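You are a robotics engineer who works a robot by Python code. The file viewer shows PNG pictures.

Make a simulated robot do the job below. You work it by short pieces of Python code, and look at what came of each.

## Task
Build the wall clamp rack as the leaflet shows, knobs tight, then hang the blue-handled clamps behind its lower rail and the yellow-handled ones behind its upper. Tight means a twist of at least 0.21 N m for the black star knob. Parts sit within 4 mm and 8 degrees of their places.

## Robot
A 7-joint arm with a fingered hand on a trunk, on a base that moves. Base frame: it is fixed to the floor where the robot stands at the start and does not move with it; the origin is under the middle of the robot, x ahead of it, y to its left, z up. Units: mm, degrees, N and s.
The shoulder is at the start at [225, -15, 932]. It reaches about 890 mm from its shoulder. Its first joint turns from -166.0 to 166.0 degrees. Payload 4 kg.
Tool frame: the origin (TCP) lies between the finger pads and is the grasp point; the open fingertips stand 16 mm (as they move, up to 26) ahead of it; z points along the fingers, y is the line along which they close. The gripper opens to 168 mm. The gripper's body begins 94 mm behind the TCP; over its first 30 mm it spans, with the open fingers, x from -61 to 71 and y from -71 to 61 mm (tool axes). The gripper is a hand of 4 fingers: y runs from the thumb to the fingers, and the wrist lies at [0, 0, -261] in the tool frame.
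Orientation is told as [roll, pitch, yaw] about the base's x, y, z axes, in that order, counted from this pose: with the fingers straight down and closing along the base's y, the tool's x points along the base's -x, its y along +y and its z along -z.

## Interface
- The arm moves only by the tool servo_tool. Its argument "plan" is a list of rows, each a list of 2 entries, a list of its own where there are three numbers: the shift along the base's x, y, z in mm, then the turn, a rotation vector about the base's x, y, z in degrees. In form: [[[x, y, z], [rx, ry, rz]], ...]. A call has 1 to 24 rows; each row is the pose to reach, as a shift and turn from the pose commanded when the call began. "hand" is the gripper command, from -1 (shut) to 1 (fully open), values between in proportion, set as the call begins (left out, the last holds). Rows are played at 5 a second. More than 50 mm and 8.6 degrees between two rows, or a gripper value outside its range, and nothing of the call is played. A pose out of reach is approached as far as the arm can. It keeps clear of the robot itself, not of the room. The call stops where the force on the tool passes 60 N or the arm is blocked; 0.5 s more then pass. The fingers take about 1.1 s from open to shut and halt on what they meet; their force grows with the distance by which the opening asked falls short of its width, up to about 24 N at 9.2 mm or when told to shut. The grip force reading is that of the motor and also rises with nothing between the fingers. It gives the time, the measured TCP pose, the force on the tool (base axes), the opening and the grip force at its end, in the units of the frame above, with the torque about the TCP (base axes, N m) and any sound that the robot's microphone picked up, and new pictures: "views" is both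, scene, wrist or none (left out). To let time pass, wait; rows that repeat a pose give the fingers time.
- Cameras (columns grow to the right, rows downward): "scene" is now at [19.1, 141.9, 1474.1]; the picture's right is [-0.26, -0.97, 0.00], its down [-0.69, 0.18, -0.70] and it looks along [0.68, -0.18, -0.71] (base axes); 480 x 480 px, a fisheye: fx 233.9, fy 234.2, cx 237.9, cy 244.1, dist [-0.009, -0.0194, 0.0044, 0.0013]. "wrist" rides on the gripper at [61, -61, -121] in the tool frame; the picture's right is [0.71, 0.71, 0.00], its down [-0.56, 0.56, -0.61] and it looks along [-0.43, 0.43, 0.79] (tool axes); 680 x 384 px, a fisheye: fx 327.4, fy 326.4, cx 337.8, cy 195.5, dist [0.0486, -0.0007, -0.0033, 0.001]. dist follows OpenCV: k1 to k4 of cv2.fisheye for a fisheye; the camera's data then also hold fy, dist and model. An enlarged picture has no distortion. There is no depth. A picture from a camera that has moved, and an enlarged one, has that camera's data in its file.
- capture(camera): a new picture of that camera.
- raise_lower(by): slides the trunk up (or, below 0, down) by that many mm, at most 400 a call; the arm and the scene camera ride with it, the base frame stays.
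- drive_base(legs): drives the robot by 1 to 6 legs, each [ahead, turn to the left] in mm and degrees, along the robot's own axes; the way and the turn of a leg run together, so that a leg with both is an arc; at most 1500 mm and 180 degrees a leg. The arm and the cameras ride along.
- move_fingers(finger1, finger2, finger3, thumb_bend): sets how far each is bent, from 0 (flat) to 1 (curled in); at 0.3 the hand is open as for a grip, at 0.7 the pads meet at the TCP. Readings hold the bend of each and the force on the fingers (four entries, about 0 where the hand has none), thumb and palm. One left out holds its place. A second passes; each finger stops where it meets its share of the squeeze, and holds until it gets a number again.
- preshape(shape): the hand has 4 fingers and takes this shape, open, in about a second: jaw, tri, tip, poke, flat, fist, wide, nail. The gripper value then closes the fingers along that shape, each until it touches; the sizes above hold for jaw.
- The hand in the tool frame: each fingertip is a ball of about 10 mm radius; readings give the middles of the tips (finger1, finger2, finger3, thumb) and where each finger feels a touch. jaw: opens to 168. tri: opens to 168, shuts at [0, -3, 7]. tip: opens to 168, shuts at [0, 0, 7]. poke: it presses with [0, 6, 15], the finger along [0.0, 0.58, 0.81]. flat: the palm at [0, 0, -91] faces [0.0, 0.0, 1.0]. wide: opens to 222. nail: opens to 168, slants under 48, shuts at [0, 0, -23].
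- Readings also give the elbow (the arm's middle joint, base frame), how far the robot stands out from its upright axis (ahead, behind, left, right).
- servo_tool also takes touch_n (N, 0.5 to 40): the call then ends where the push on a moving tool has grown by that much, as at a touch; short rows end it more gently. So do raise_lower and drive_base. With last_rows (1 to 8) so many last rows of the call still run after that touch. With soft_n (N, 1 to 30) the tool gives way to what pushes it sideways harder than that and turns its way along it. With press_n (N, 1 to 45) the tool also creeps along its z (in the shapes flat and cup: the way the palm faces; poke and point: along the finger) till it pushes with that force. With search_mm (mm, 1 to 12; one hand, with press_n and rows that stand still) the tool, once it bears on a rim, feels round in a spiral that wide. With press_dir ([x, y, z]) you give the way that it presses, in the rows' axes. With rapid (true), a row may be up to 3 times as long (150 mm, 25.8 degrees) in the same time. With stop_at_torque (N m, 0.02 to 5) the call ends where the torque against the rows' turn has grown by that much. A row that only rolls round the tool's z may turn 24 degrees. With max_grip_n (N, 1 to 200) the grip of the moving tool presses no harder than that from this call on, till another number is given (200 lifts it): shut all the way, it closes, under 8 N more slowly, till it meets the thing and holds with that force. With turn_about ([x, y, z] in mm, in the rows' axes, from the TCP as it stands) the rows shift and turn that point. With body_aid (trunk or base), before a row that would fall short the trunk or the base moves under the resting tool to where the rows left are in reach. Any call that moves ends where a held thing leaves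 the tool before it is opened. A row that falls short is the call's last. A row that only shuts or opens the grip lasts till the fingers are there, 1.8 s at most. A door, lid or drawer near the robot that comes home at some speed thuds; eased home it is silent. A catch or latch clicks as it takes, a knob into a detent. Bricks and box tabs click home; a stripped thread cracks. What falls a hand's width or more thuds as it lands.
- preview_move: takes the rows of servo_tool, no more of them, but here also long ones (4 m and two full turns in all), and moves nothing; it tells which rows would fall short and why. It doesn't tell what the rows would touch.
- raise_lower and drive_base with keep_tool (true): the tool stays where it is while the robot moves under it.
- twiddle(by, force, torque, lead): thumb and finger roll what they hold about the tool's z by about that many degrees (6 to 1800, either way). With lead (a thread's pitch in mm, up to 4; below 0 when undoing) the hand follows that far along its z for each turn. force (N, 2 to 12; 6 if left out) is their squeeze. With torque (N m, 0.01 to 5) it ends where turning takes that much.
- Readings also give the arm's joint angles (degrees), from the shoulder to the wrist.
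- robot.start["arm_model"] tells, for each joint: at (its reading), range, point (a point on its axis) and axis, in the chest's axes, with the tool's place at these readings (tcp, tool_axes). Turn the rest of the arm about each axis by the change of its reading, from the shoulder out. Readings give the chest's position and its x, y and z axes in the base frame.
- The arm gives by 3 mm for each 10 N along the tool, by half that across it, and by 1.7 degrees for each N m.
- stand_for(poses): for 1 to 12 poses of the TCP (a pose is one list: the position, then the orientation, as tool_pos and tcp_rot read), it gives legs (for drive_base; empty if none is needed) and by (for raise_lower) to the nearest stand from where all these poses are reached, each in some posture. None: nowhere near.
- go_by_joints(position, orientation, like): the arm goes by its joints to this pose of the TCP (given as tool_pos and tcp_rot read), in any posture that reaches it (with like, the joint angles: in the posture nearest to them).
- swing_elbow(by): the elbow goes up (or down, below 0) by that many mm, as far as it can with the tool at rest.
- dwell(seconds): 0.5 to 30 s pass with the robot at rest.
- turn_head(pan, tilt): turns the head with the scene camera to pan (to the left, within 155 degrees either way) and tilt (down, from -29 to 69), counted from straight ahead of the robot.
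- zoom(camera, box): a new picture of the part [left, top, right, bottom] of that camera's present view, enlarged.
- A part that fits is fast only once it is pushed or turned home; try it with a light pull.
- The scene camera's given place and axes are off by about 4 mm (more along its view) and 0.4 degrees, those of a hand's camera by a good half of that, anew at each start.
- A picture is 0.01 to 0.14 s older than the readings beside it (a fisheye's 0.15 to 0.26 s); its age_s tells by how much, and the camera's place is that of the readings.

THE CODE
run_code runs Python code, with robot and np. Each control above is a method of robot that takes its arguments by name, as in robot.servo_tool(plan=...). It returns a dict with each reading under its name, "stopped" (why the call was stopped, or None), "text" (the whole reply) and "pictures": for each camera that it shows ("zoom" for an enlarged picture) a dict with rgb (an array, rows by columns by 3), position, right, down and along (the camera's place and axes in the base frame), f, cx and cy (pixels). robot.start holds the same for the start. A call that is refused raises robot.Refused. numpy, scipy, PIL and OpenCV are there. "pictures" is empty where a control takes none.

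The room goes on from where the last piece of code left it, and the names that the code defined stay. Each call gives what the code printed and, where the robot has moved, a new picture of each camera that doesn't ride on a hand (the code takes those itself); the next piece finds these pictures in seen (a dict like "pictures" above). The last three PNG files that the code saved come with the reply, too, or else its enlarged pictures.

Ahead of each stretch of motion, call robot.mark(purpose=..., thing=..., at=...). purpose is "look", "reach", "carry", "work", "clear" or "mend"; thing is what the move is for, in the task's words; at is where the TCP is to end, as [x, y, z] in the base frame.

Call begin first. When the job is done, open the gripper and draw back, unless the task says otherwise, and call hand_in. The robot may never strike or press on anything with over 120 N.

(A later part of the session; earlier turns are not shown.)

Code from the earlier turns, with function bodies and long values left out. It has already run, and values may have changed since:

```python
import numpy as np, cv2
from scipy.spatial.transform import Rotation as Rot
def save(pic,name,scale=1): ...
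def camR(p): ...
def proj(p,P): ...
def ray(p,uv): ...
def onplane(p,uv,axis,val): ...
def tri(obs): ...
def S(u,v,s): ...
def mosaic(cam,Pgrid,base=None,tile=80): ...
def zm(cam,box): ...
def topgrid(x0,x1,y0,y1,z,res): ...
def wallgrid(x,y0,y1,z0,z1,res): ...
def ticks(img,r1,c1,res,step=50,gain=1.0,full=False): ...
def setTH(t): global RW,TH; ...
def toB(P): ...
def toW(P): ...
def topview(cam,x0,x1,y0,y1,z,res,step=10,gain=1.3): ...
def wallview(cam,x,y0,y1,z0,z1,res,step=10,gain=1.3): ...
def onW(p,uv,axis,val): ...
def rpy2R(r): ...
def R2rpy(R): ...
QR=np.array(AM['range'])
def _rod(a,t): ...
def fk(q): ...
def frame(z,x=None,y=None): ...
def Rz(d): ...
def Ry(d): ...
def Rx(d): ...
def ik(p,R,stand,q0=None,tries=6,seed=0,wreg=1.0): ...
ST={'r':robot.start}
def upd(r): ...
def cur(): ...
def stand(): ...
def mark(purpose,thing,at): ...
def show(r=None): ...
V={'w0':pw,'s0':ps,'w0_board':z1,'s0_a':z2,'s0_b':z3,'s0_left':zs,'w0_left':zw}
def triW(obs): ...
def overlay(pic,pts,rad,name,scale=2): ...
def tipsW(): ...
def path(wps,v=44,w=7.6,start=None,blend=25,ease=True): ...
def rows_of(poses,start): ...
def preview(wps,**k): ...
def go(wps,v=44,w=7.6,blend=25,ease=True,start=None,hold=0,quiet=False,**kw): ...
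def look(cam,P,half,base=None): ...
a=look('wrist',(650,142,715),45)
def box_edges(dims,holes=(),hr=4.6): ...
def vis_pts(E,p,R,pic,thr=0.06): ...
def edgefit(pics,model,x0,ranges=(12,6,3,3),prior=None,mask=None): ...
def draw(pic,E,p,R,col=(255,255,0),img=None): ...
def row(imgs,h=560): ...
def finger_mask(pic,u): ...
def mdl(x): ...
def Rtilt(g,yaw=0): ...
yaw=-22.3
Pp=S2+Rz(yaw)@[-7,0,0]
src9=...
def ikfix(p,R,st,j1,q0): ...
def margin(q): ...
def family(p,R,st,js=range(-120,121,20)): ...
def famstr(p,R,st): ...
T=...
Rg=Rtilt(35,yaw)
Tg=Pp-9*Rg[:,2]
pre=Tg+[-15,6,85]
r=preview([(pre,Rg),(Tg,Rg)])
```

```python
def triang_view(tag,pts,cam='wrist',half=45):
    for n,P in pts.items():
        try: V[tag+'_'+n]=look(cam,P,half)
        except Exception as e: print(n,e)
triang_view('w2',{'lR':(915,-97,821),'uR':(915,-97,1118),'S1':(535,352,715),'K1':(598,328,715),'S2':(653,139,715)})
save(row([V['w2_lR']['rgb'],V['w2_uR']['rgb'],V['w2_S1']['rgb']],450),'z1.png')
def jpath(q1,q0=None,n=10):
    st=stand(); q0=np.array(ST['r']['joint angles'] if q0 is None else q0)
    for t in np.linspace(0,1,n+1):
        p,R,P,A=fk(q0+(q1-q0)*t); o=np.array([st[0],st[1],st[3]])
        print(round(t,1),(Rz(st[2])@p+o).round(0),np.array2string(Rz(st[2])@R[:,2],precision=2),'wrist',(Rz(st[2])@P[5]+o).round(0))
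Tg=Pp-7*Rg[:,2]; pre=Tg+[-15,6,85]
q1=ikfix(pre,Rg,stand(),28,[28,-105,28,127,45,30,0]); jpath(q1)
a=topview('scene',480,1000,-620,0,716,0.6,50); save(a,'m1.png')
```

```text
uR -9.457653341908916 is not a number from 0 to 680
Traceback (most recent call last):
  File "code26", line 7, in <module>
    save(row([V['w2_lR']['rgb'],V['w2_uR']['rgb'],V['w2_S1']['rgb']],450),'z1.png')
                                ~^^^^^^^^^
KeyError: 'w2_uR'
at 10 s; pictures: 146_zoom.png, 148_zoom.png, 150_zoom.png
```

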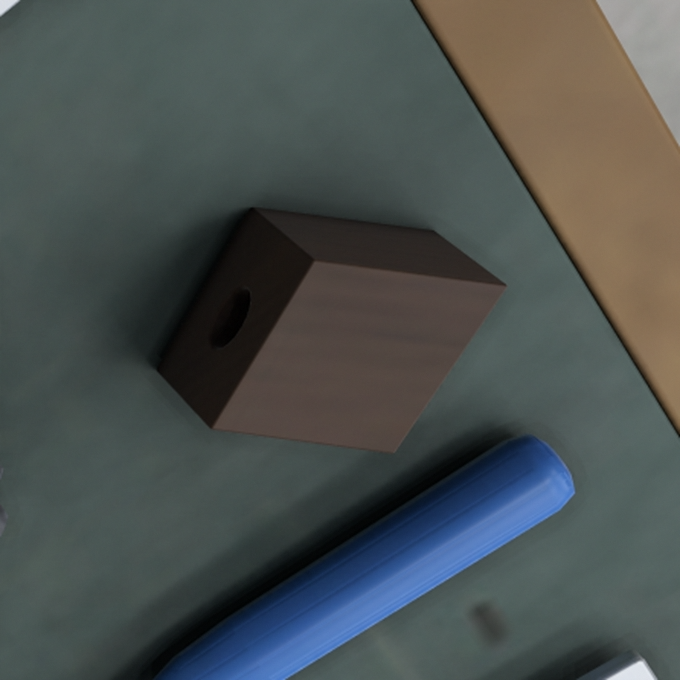

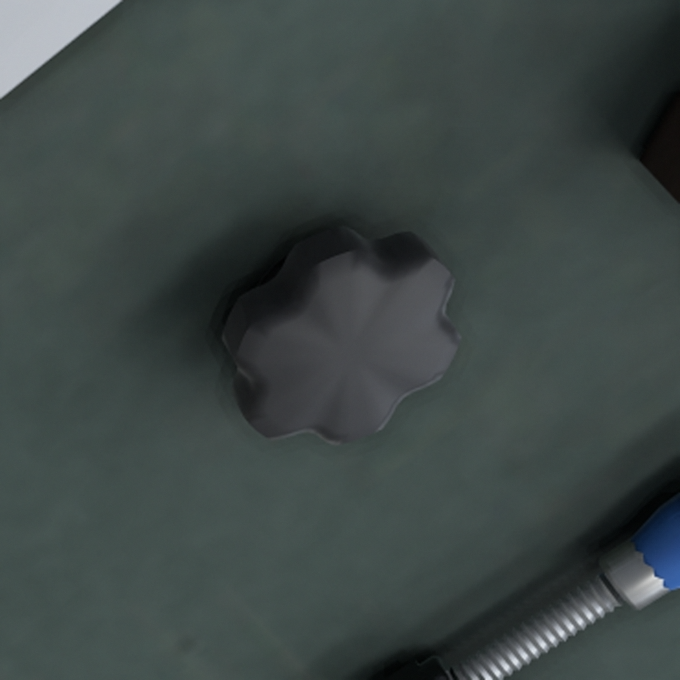

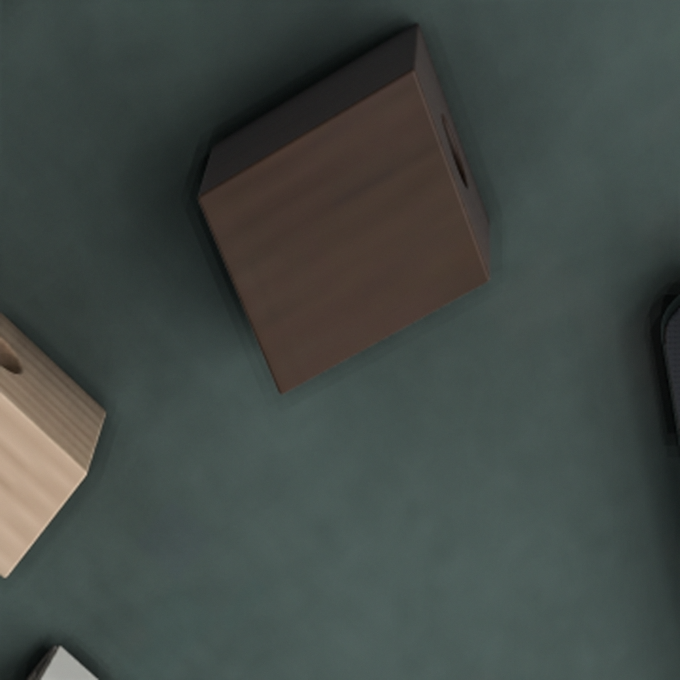

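```python
def jpath(q1,q0=None,n=10):
    st=stand(); q0=np.array(ST['r']['joint angles'] if q0 is None else q0)
    for t in np.linspace(0,1,n+1):
        p,R,P,A=fk(q0+(q1-q0)*t); o=np.array([st[0],st[1],st[3]])
        print(round(t,1),(Rz(st[2])@p+o).round(0),np.array2string(Rz(st[2])@R[:,2],precision=2),'wrist',(Rz(st[2])@P[5]+o).round(0))
Tg=Pp-7*Rg[:,2]; pre=Tg+[-15,6,85]
q1=ikfix(pre,Rg,stand(),28,[28,-105,28,127,45,30,0]); jpath(q1)
def mdlS(x): return box_edges((32,28,28),[0],4.5),np.array([x[0],x[1],x[3]]),Rz(x[2])
x,e,n=edgefit([V['S2_w1'],V['w2_S2']],mdlS,[653,138.7,-22,715],ranges=(20,10,5,3,3)); print(x,e,n)
a=topview('scene',480,1000,-620,0,716,0.6,50); save(a,'m1.png')
save(row([V['w2_lR']['rgb'],draw(V['w2_S2'],*mdlS(x))]),'z1.png')
```

```text
0.0 [ 658.  130. 1032.] [ 0.2  -0.02 -0.98] wrist [ 605.  136. 1287.]
0.1 [ 617.  173. 1004.] [ 0.04  0.01 -1.  ] wrist [ 606.  171. 1264.]
0.2 [583. 211. 977.] [-0.08  0.04 -1.  ] wrist [ 603.  201. 1236.]
0.3 [557. 242. 948.] [-0.15  0.06 -0.99] wrist [ 596.  226. 1205.]
0.4 [540. 264. 916.] [-0.17  0.07 -0.98] wrist [ 585.  244. 1172.]
0.5 [532. 272. 881.] [-0.15  0.07 -0.99] wrist [ 571.  255. 1138.]
0.6 [534. 268. 846.] [-0.08  0.04 -1.  ] wrist [ 554.  258. 1105.]
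0.7 [545. 249. 815.] [ 0.03 -0.02 -1.  ] wrist [ 537.  253. 1076.]
0.8 [566. 219. 795.] [ 0.18 -0.09 -0.98] wrist [ 520.  242. 1051.]
0.9 [594. 184. 791.] [ 0.35 -0.16 -0.92] wrist [ 504.  226. 1032.]
1.0 [628. 149. 806.] [ 0.53 -0.22 -0.82] wrist [ 490.  206. 1019.]
[650.  138.3 -22.2 724. ] 1.0338176632249365 283
at 10 s; pictures: m1.png, z1.png
```

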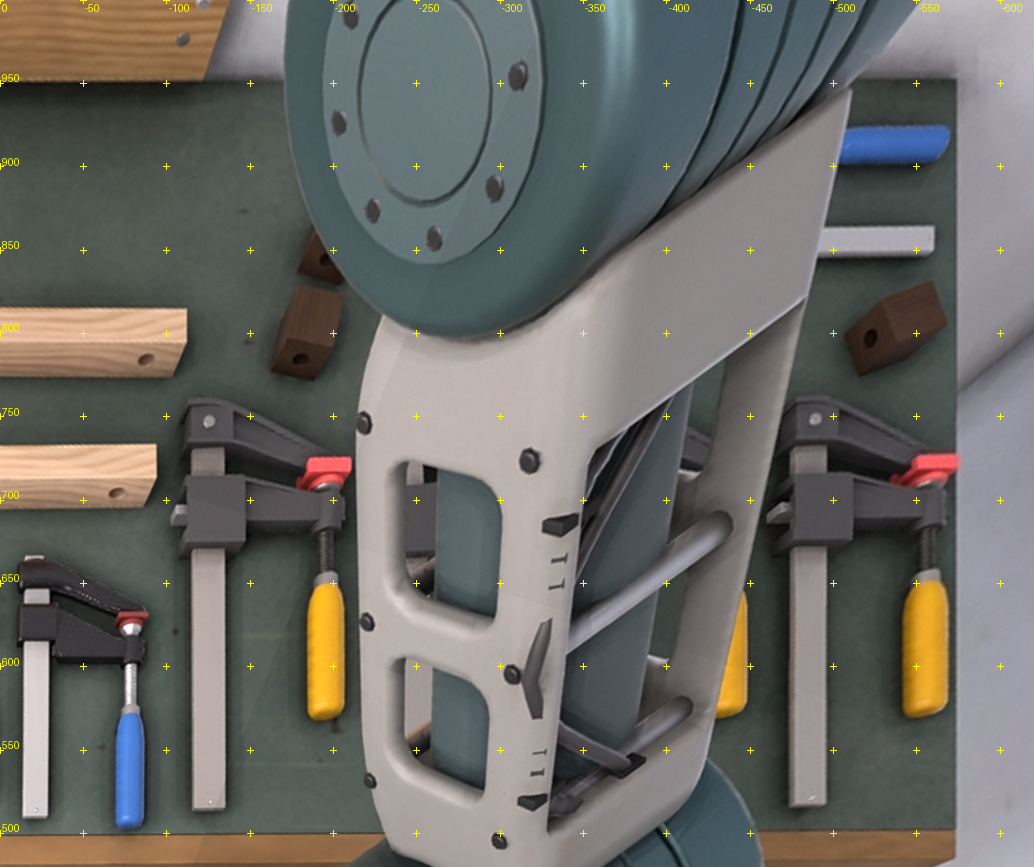

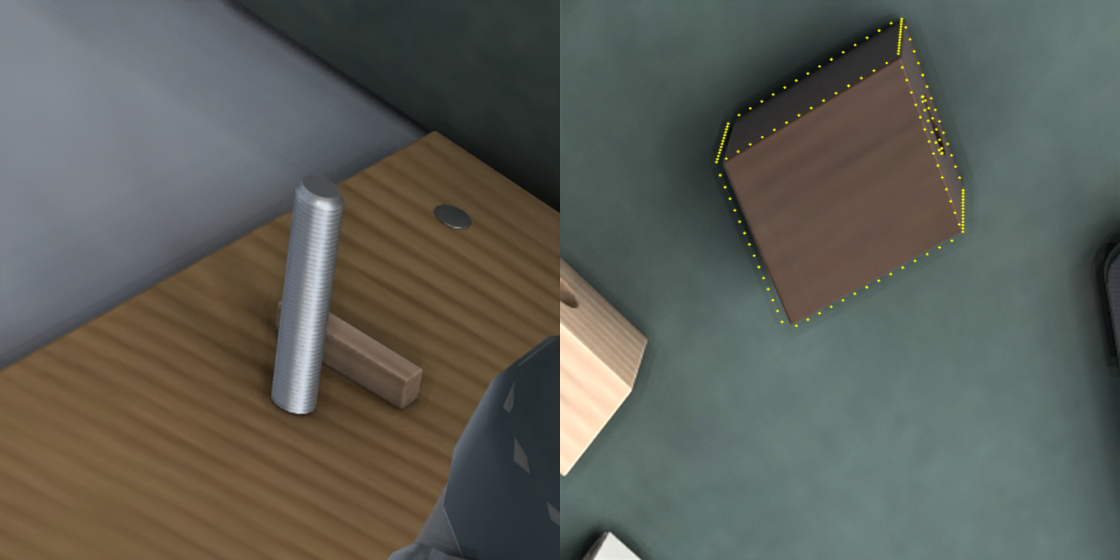

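```python
def goj(p,R,like):
    r=upd(robot.go_by_joints(position=[float(v) for v in toB(p)],orientation=[float(v) for v in R2rpy(RW@R)],like=[float(v) for v in like])); show(); return r
r=goj(pre,Rg,q1)
save(robot.capture(camera='wrist')['pictures']['wrist'],'w.png',1.5)
r=preview([(Tg,Rg)])
```

```text
t 13.3 stop: None | W [629.  150.7 804.6] z [ 0.534 -0.214 -0.818] x [-0.756  0.312 -0.575] | F [-0.   0.7  0.1] T [ 0.01 -0.03  0.01]
   w 59.6 gf 0.0 bend [1.0, 0.56, 0.52, 0.56] ff [0.1, 0.0, 0.0, 0.1, 0.0, 0.0] q [  26. -107.   24.  126.   41.   31.   -8.]
   tips [[-24.1, 0.3, -52.4], [1.1, 38.6, 7.3], [-47.2, -0.2, 7.1], [0.0, -38.2, 7.2]]
4 rows; every row is in reach
fingertips at the last pose, as now bent (base frame): [[607.0, 231.0, 778.0], [630.0, 265.0, 716.0], [658.0, 217.0, 743.0], [611.0, 189.0, 716.0]]
at 13 s; pictures: scene, w.png
```

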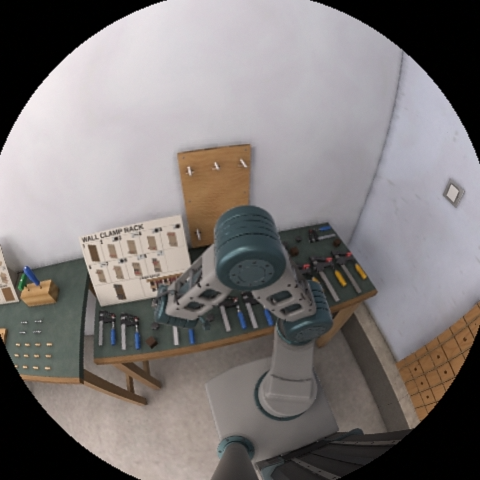

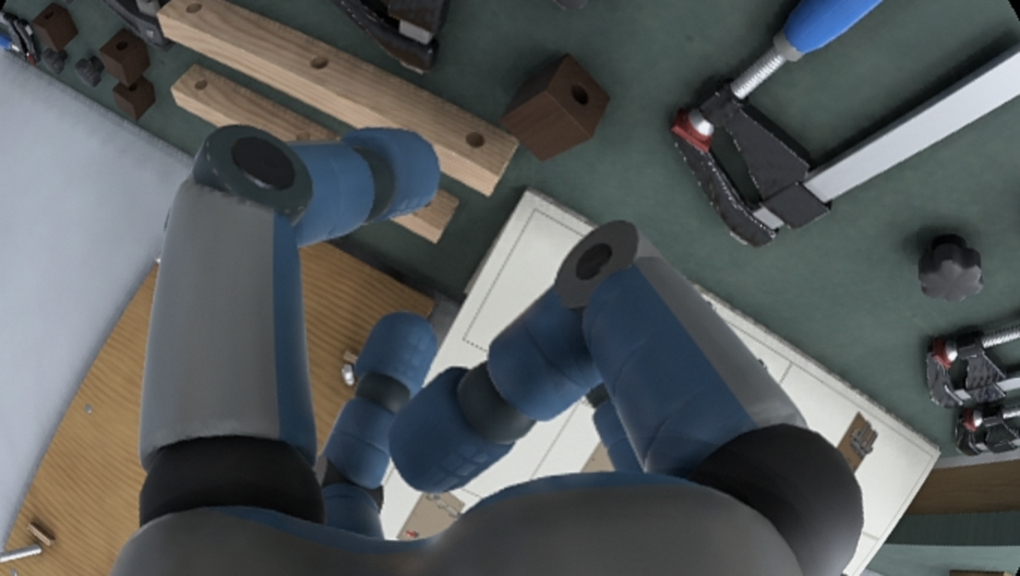

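```python
triang_view('w3',{'S2':(653,139,715)},half=40)
triang_view('w3',{'B3':(630,225,712),'railL':(712,110,715),'K1':(598,328,712),'lL':(915,93,821),'rail':(712,20,715),'S3':(810,-190,715)},half=50)
x,e,n=edgefit([V['w3_S2']],mdlS,[653,138.7,-22,715],ranges=(25,12,6,3,3)); print(x,e,n)
i1=draw(V['w3_S2'],*mdlS(x))
x2,e,n=edgefit([V['w3_S2'],V['S2_w1'],V['w2_S2']],mdlS,x,ranges=(25,12,6)); print(x2,e,n)
for k in ['S2_w1','w2_S2','w3_S2']:
    y,e,n=edgefit([V[k]],lambda y:mdlS([y[0],y[1],y[2],715]),x[:3],ranges=(25,12,6,3,3)); print(k,y,e)
save(row([i1,V['w3_B3']['rgb']],680),'z1.png')
V['s3_up']=zm('scene',[175,130,255,210]); V['s3_right']=zm('scene',[275,210,385,320])
save(row([V['s3_up']['rgb'],V['s3_right']['rgb']],680),'z2.png')
```

```text
[650.  139.7 -22.5 713.9] 0.7474111256858436 142
[651.8 139.9 -22.2 712.1] 1.8771044067545677 421
S2_w1 [653.  138.8 -22.3] 0.4854470105210137
w2_S2 [651.4 139.9 -22.5] 0.5405474166605515
w3_S2 [649.  139.8 -22.4] 0.9126596252069203
at 13 s; pictures: z1.png, z2.png
```

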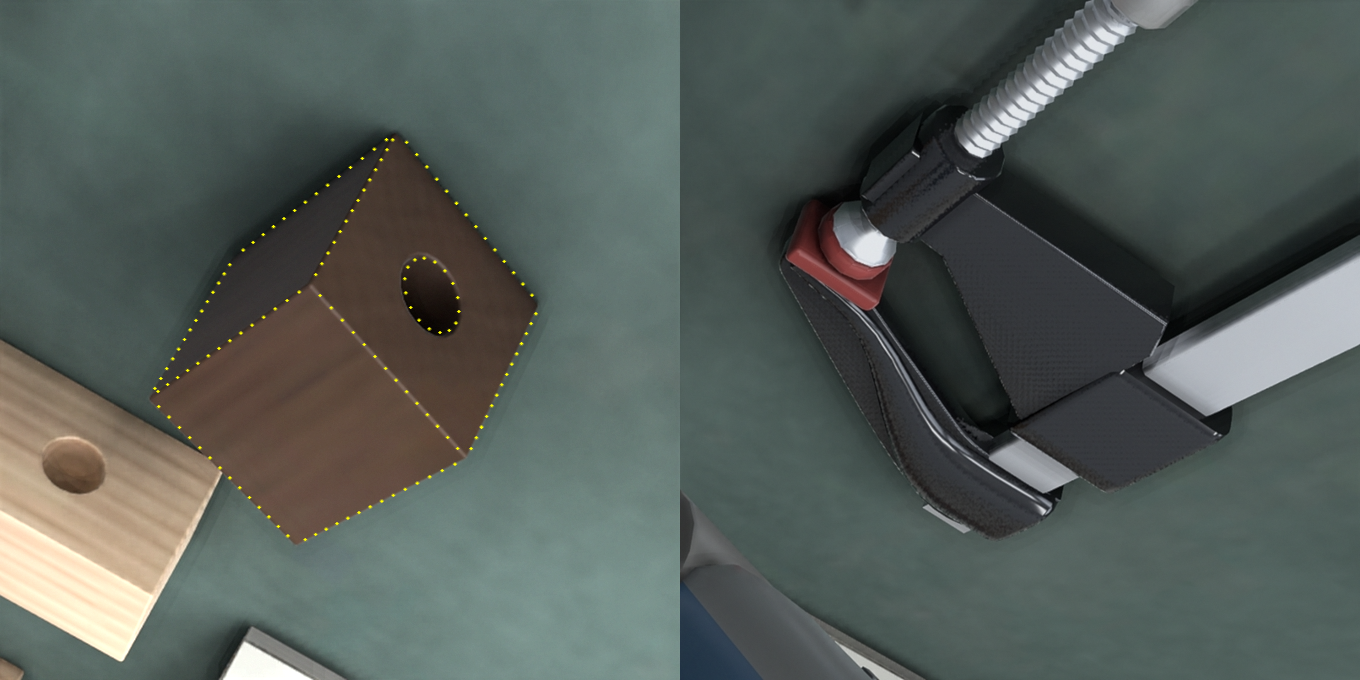

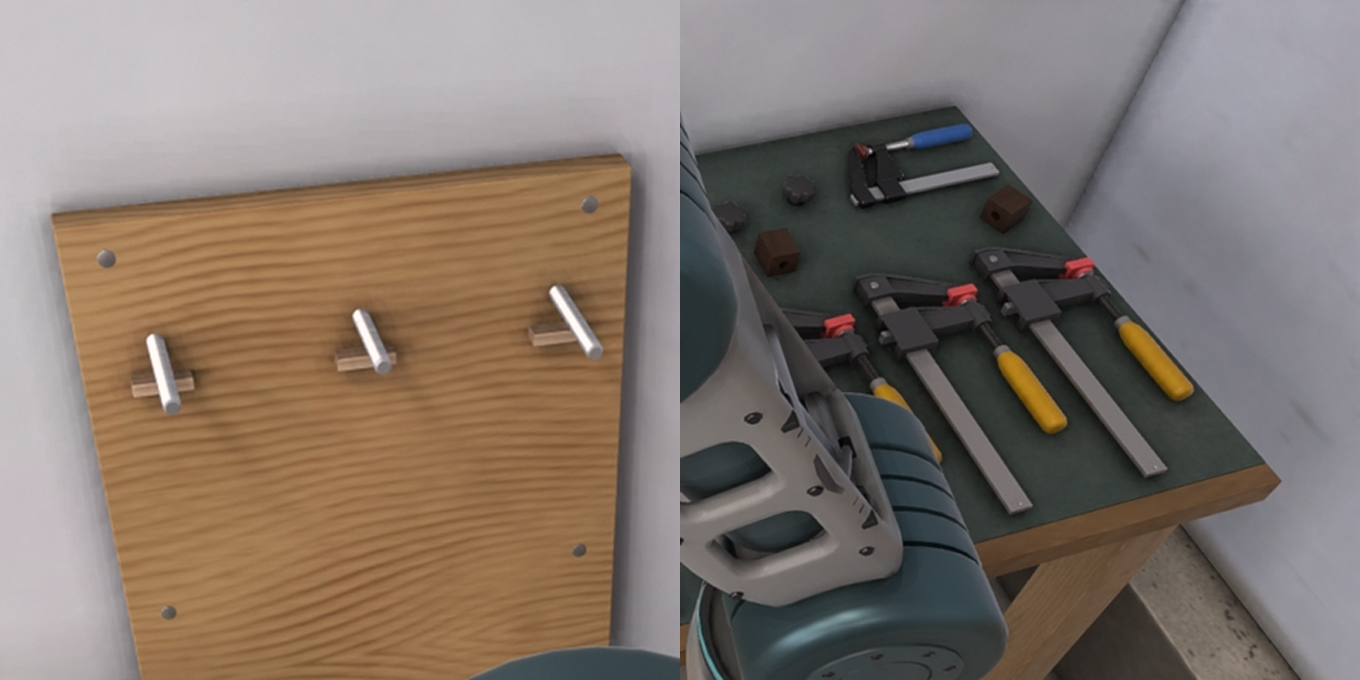

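```python
S2=np.array([651.0,139.8,713.5]); yaw=-22.4; Rg=Rtilt(35,yaw)
Pp=S2+Rz(yaw)@[-7,0,0]; Tg=Pp-7*Rg[:,2]
mark('reach','spacer',Tg)
r=go([(Tg,Rg)],v=32,hold=1)
V['w4_S2']=look('wrist',S2,45)
x,e,n=edgefit([V['w4_S2']],mdlS,[*S2[:2],yaw,S2[2]],ranges=(25,12,6,3,3),mask=finger_mask); print(x,e,n)
print(tipsW())
im=draw(V['w4_S2'],*mdlS(x)); 
overlay(dict(V['w4_S2'],rgb=im),tipsW(),10,'z1.png',1)
save(robot.capture(camera='wrist')['pictures']['wrist'],'w.png',1.2)
```

```text
t 14.6 stop: None | W [638.8 143.7 719. ] z [ 0.527 -0.22  -0.821] x [-0.759  0.314 -0.571] | F [ 0.6 -0.4  0.1] T [0.02 0.03 0.01]
   w 59.6 gf 0.1 bend [1.0, 0.56, 0.52, 0.56] ff [0.0, 0.0, 0.0, 0.0, 0.1, 0.1] q [  26. -103.   41.  124.   36.   18.   -1.]
   tips [[-24.1, 0.3, -52.4], [1.1, 38.6, 7.3], [-47.2, -0.2, 7.1], [0.0, -38.2, 7.2]]
    {"joints allow a turn about the tool's z of": [190.0, -170.0]}
   err [-2.  -0.3 -0.2] deg [ 0.   0.2 -0.2]
[649.8 140.5 -22.4 714.6] 0.6219821188118946 126
[[629.6 147.9 775.8]
 [656.6 178.  712.3]
 [678.3 127.1 740.1]
 [627.9 106.8 713.1]]
at 15 s; pictures: scene, z1.png, w.png
```

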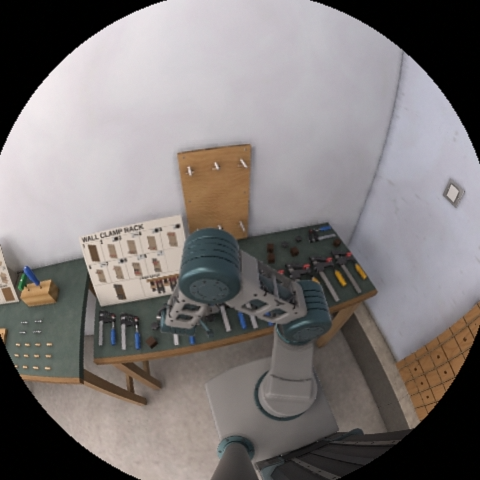

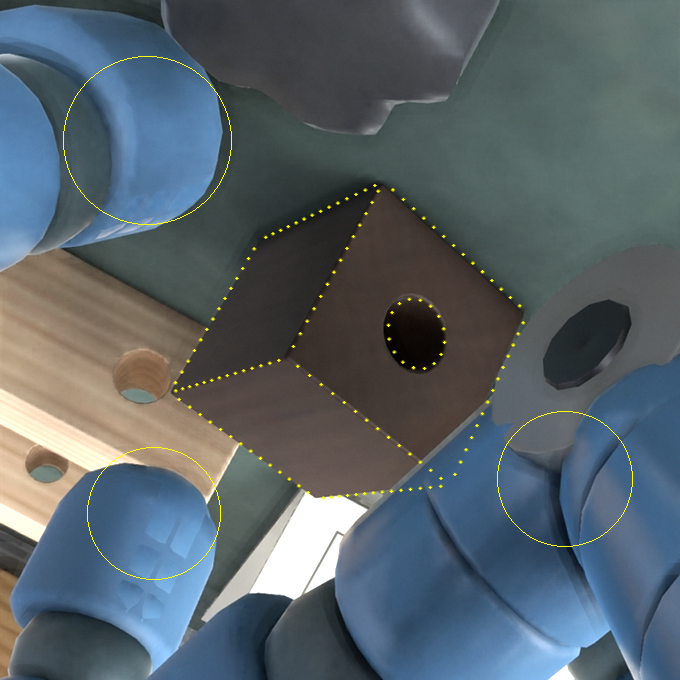

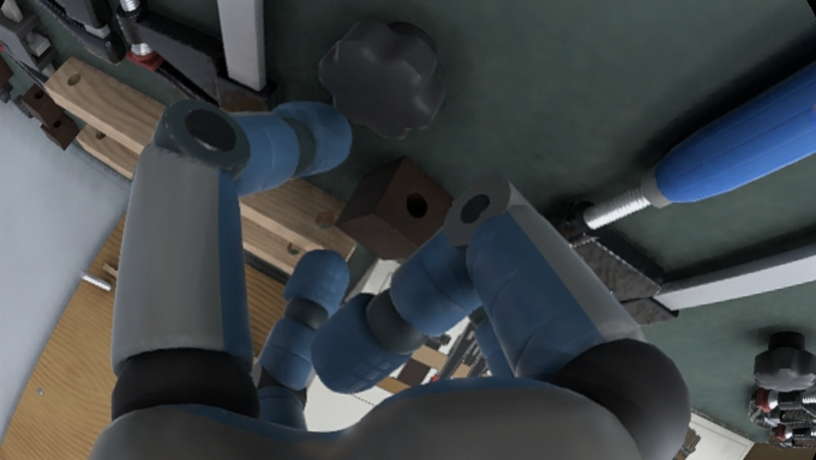

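```python
r=upd(robot.move_fingers(finger2=0.72,thumb_bend=0.72,finger3=0.555)); show(); print(r['text'][-600:])
V['w5_S2']=look('wrist',S2,45)
def mdl6(x): return box_edges((32,28,28),[0],4.8),np.array(x[:3]),Rot.from_rotvec(x[3:6],degrees=True).as_matrix()@Rz(yaw)
x,e,n=edgefit([V['w5_S2']],mdl6,[649.8,140.5,714.6,0,0,0],ranges=(25,12,6,3,3),mask=finger_mask); print(x,e,n)
save(draw(V['w5_S2'],*mdl6(x)),'z1.png')
```

```text
t 15.9 stop: None | W [639.3 142.  722.3] z [ 0.524 -0.227 -0.821] x [-0.759  0.313 -0.571] | F [-1.1 -1.1  6.4] T [-0.15  0.   -0.02]
   w 56.1 gf 6.5 bend [1.0, 0.62, 0.55, 0.7] ff [0.0, 3.7, 0.0, 0.0, 9.7, 0.0] q [  26. -103.   40.  124.   36.   18.   -2.]
   tips [[-24.1, 0.3, -52.4], [-0.1, 24.3, 10.2], [-40.5, 0.3, 7.2], [0.7, -19.4, 11.5]]
    {'mean force': [-0.67, -1.22, 3.67], 'touch': [None, [-0.2, 15.7, 9.9], None, [3.8, -18.5, 19.0]]}
gers
bend: [1.0, 0.62, 0.55, 0.7]
finger forces: [0.0, 3.7, 0.0, 0.0, 9.7, 0.0]
fingertips: [[-24.1, 0.3, -52.4], [-0.1, 24.3, 10.2], [-40.5, 0.3, 7.2], [0.7, -19.4, 11.5]]
touch: [-, [-0.2, 15.7, 9.9], -, [3.8, -18.5, 19.0]]
joint angles: [26.0, -103.1, 40.4, 124.2, 36.4, 18.4, -1.5]
elbow: [415.5, 164.9, 1185.4]
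trunk travel left (down, up): [-496.0, 94.0]
robot x, y, heading: [180.0, 12.2, 7.8]
stands out: [506.0, 258.0, 268.0, 267.0]
chest position: [179.2, 12.9, 1012.3]
chest axes: [[0.9908, 0.1353, 0.0004], [-0.1353, 0.9908, 0.0001], [-0.0004, -0.0002, 1.0]]
head pan, tilt: [-15.1, 45.3]
[653.4 140.4 716.5  -0.4  -0.9  -0.5] 0.40721705128068203 105
at 16 s; pictures: scene, z1.png
```

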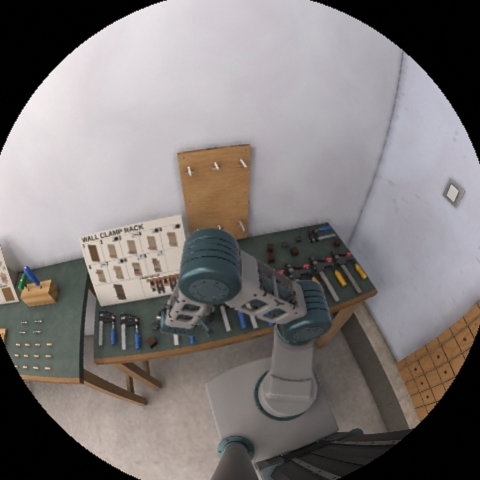

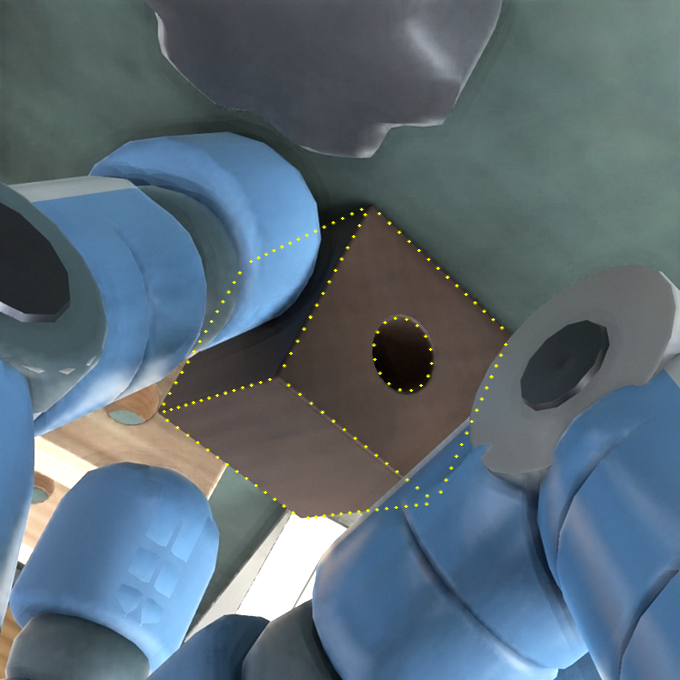

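```python
p,R=cur(); R35=Rtilt(35)
wps=[(p+[0,0,50],Rg),((735,-10,830),Rtilt(35,-8)),((825,-97,828),R35)]
preview(wps)
mark('carry','spacer',wps[-1][0])
r=go([(p+[0,0,12],Rg)],v=8,ease=False)
if min(r['finger forces'][1],r['finger forces'][4])>2:
    r=go(wps,hold=1)
save(robot.capture(camera='wrist')['pictures']['wrist'],'w.png',1.5)
```

```text
10 rows; every row is in reach
fingertips at the last pose, as now bent (base frame): [[821.0, 16.0, 882.0], [833.0, 42.0, 818.0], [868.0, 23.0, 844.0], [841.0, -1.0, 816.0]]
t 16.8 stop: None | W [639.9 142.1 732.5] z [ 0.529 -0.214 -0.821] x [-0.76   0.31  -0.571] | F [ 0.7  0.2 -0.4] T [-0.01 -0.01  0.04]
   w 56.6 gf 5.5 bend [1.0, 0.62, 0.55, 0.7] ff [0.1, 5.9, 0.0, 0.1, 5.9, 0.0] q [  26. -103.   38.  125.   37.   19.   -3.]
   tips [[-24.1, 0.3, -52.4], [-0.1, 24.3, 10.2], [-40.5, 0.3, 7.2], [-0.3, -17.7, 13.5]]
    {'touch': [None, [0.4, 17.2, 11.2], None, [-0.6, -11.3, 13.4]], "joints allow a turn about the tool's z of": [190.0, -170.0]}
   err [ 0.6  0.1 -1.8] deg [0.2 0.2 0.3]
t 19.4 stop: None | W [824.6 -97.1 828.6] z [ 0.579  0.001 -0.815] x [-0.815  0.001 -0.579] | F [-0.3 -0.3 -0.4] T [ 0.02 -0.    0.03]
   w 56.9 gf 5.8 bend [1.0, 0.62, 0.55, 0.7] ff [0.0, 5.6, 0.0, 0.0, 5.6, 0.1] q [ 55. -65.  22. 118.   6.   4. -82.]
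   tips [[-24.1, 0.3, -52.4], [-0.8, 25.2, 10.7], [-40.5, 0.3, 7.2], [-0.1, -17.2, 12.6]]
    {'touch': [None, [0.5, 17.9, 10.0], None, [0.6, -9.7, 12.8]], "joints allow a turn about the tool's z of": [260.0, -90.0]}
   err [-0.4 -0.1  0.6] deg [ 0.1 -0.4 -0. ]
at 19 s; pictures: scene, w.png
```

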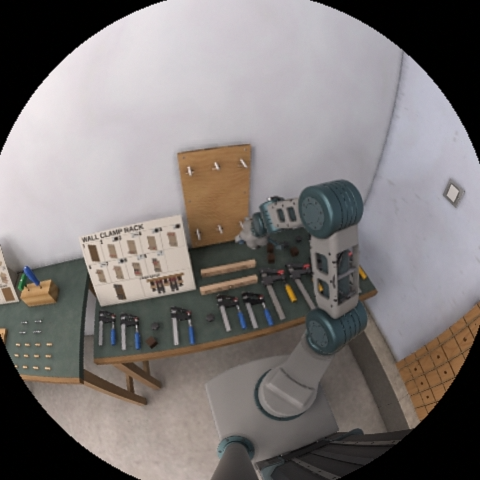

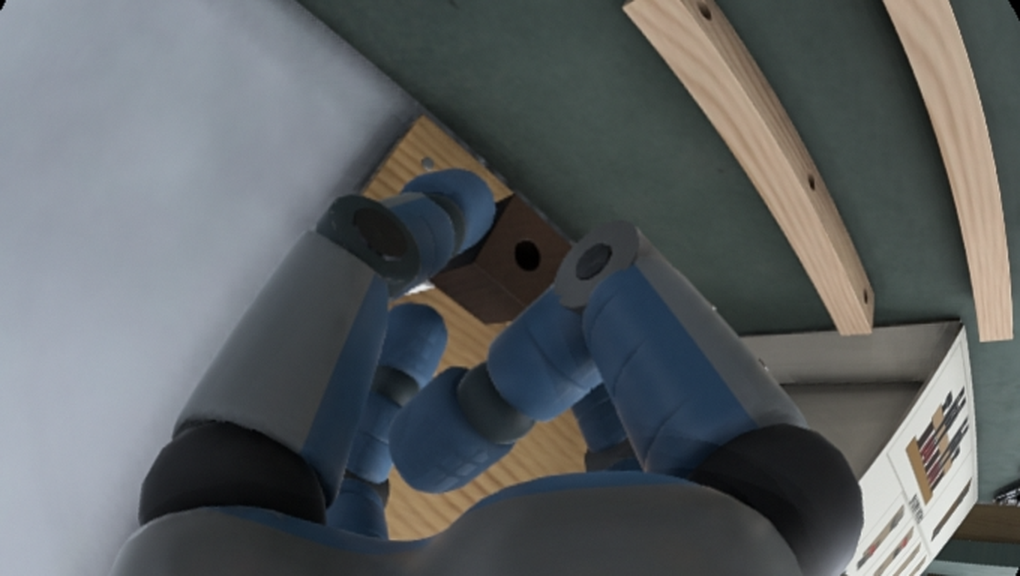

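```python
p,R=cur(); t=tipsW(); c0=(t[1]+t[3])/2+[7.5,0,1]
V['w6_S']=look('wrist',c0,38); V['w6_lR']=look('wrist',(890,-97,821),35)
yaw=0
def mdl6(x): return box_edges((32,28,28),[0],4.8),np.array(x[:3]),Rot.from_rotvec(x[3:6],degrees=True).as_matrix()
x,e,n=edgefit([V['w6_S']],mdl6,[*c0,0,0,0],ranges=(30,15,8,4,3,3),mask=finger_mask); print(x,e,n,c0)
save(row([draw(V['w6_S'],*mdl6(x)),V['w6_lR']['rgb']],680),'z1.png')
V['s6_low']=zm('scene',[188,205,248,265]); save(row([V['s6_low']['rgb'],V['w2_lR']['rgb']],680),'z2.png')
```

```text
[837.9 -92.1 821.3   1.7  -0.7   0.8] 0.4430547068371704 97 [839.2 -93.  820.4]
at 19 s; pictures: z1.png, z2.png
```

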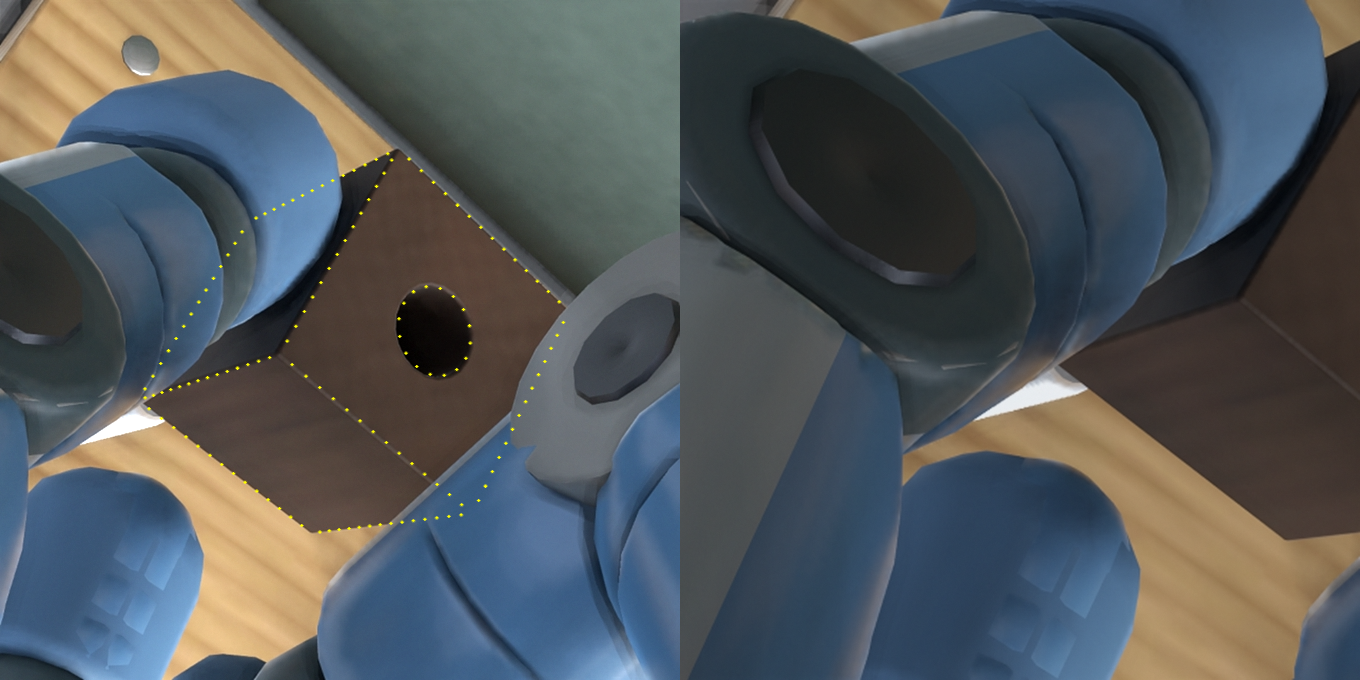

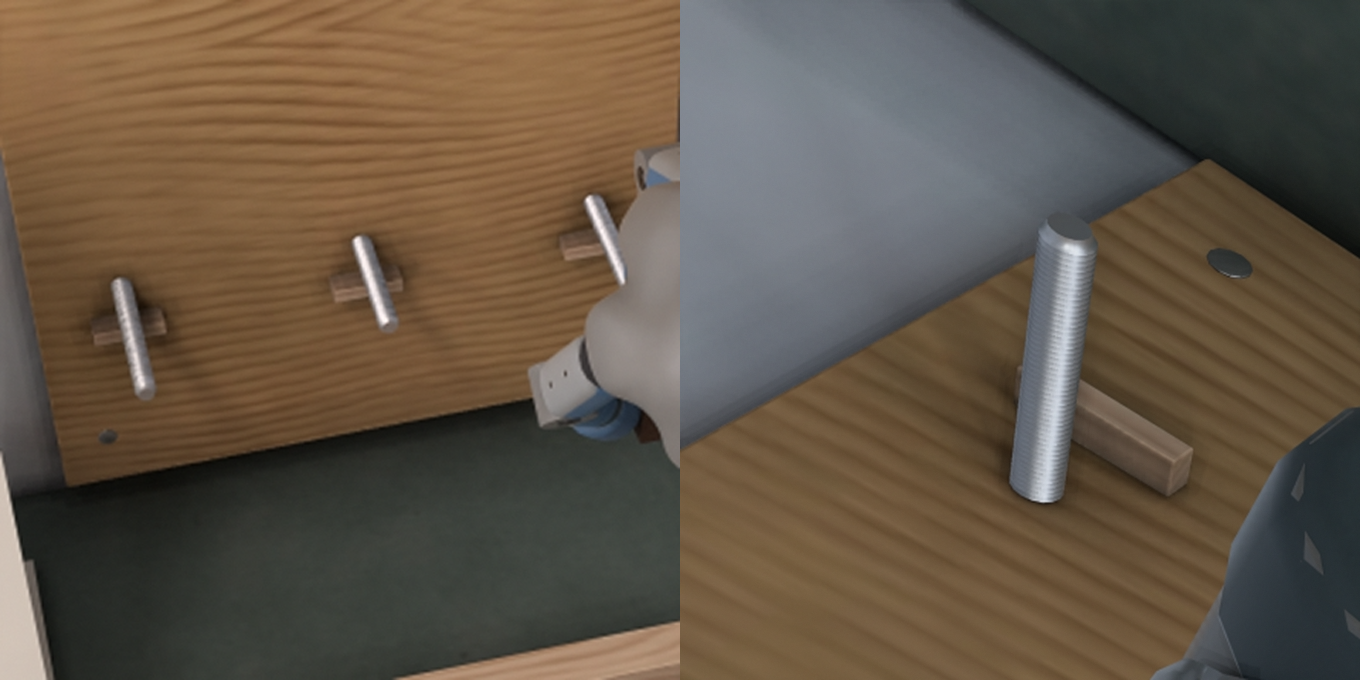

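```python
base=robot.capture(camera='wrist')['pictures']['wrist']
V['w6_scr']=look('wrist',(950,-110,741),20)
V['w6_rail']=look('wrist',(775,-60,715),60); V['w6_railL']=look('wrist',(775,90,715),50); V['w6_rail2']=look('wrist',(705,60,715),80)
save(row([V['w3_lL']['rgb'],V['w6_scr']['rgb']],680),'z1.png')
save(row([V['w6_rail']['rgb'],V['w6_railL']['rgb']],680),'z2.png')
save(row([V['w3_rail']['rgb'],V['w3_railL']['rgb']],680),'z3.png')
print(V['w6_scr']['rgb'].shape,V['w6_rail']['rgb'].shape)
```

```text
(680, 680, 3) (680, 680, 3)
at 19 s; pictures: z1.png, z2.png, z3.png
```

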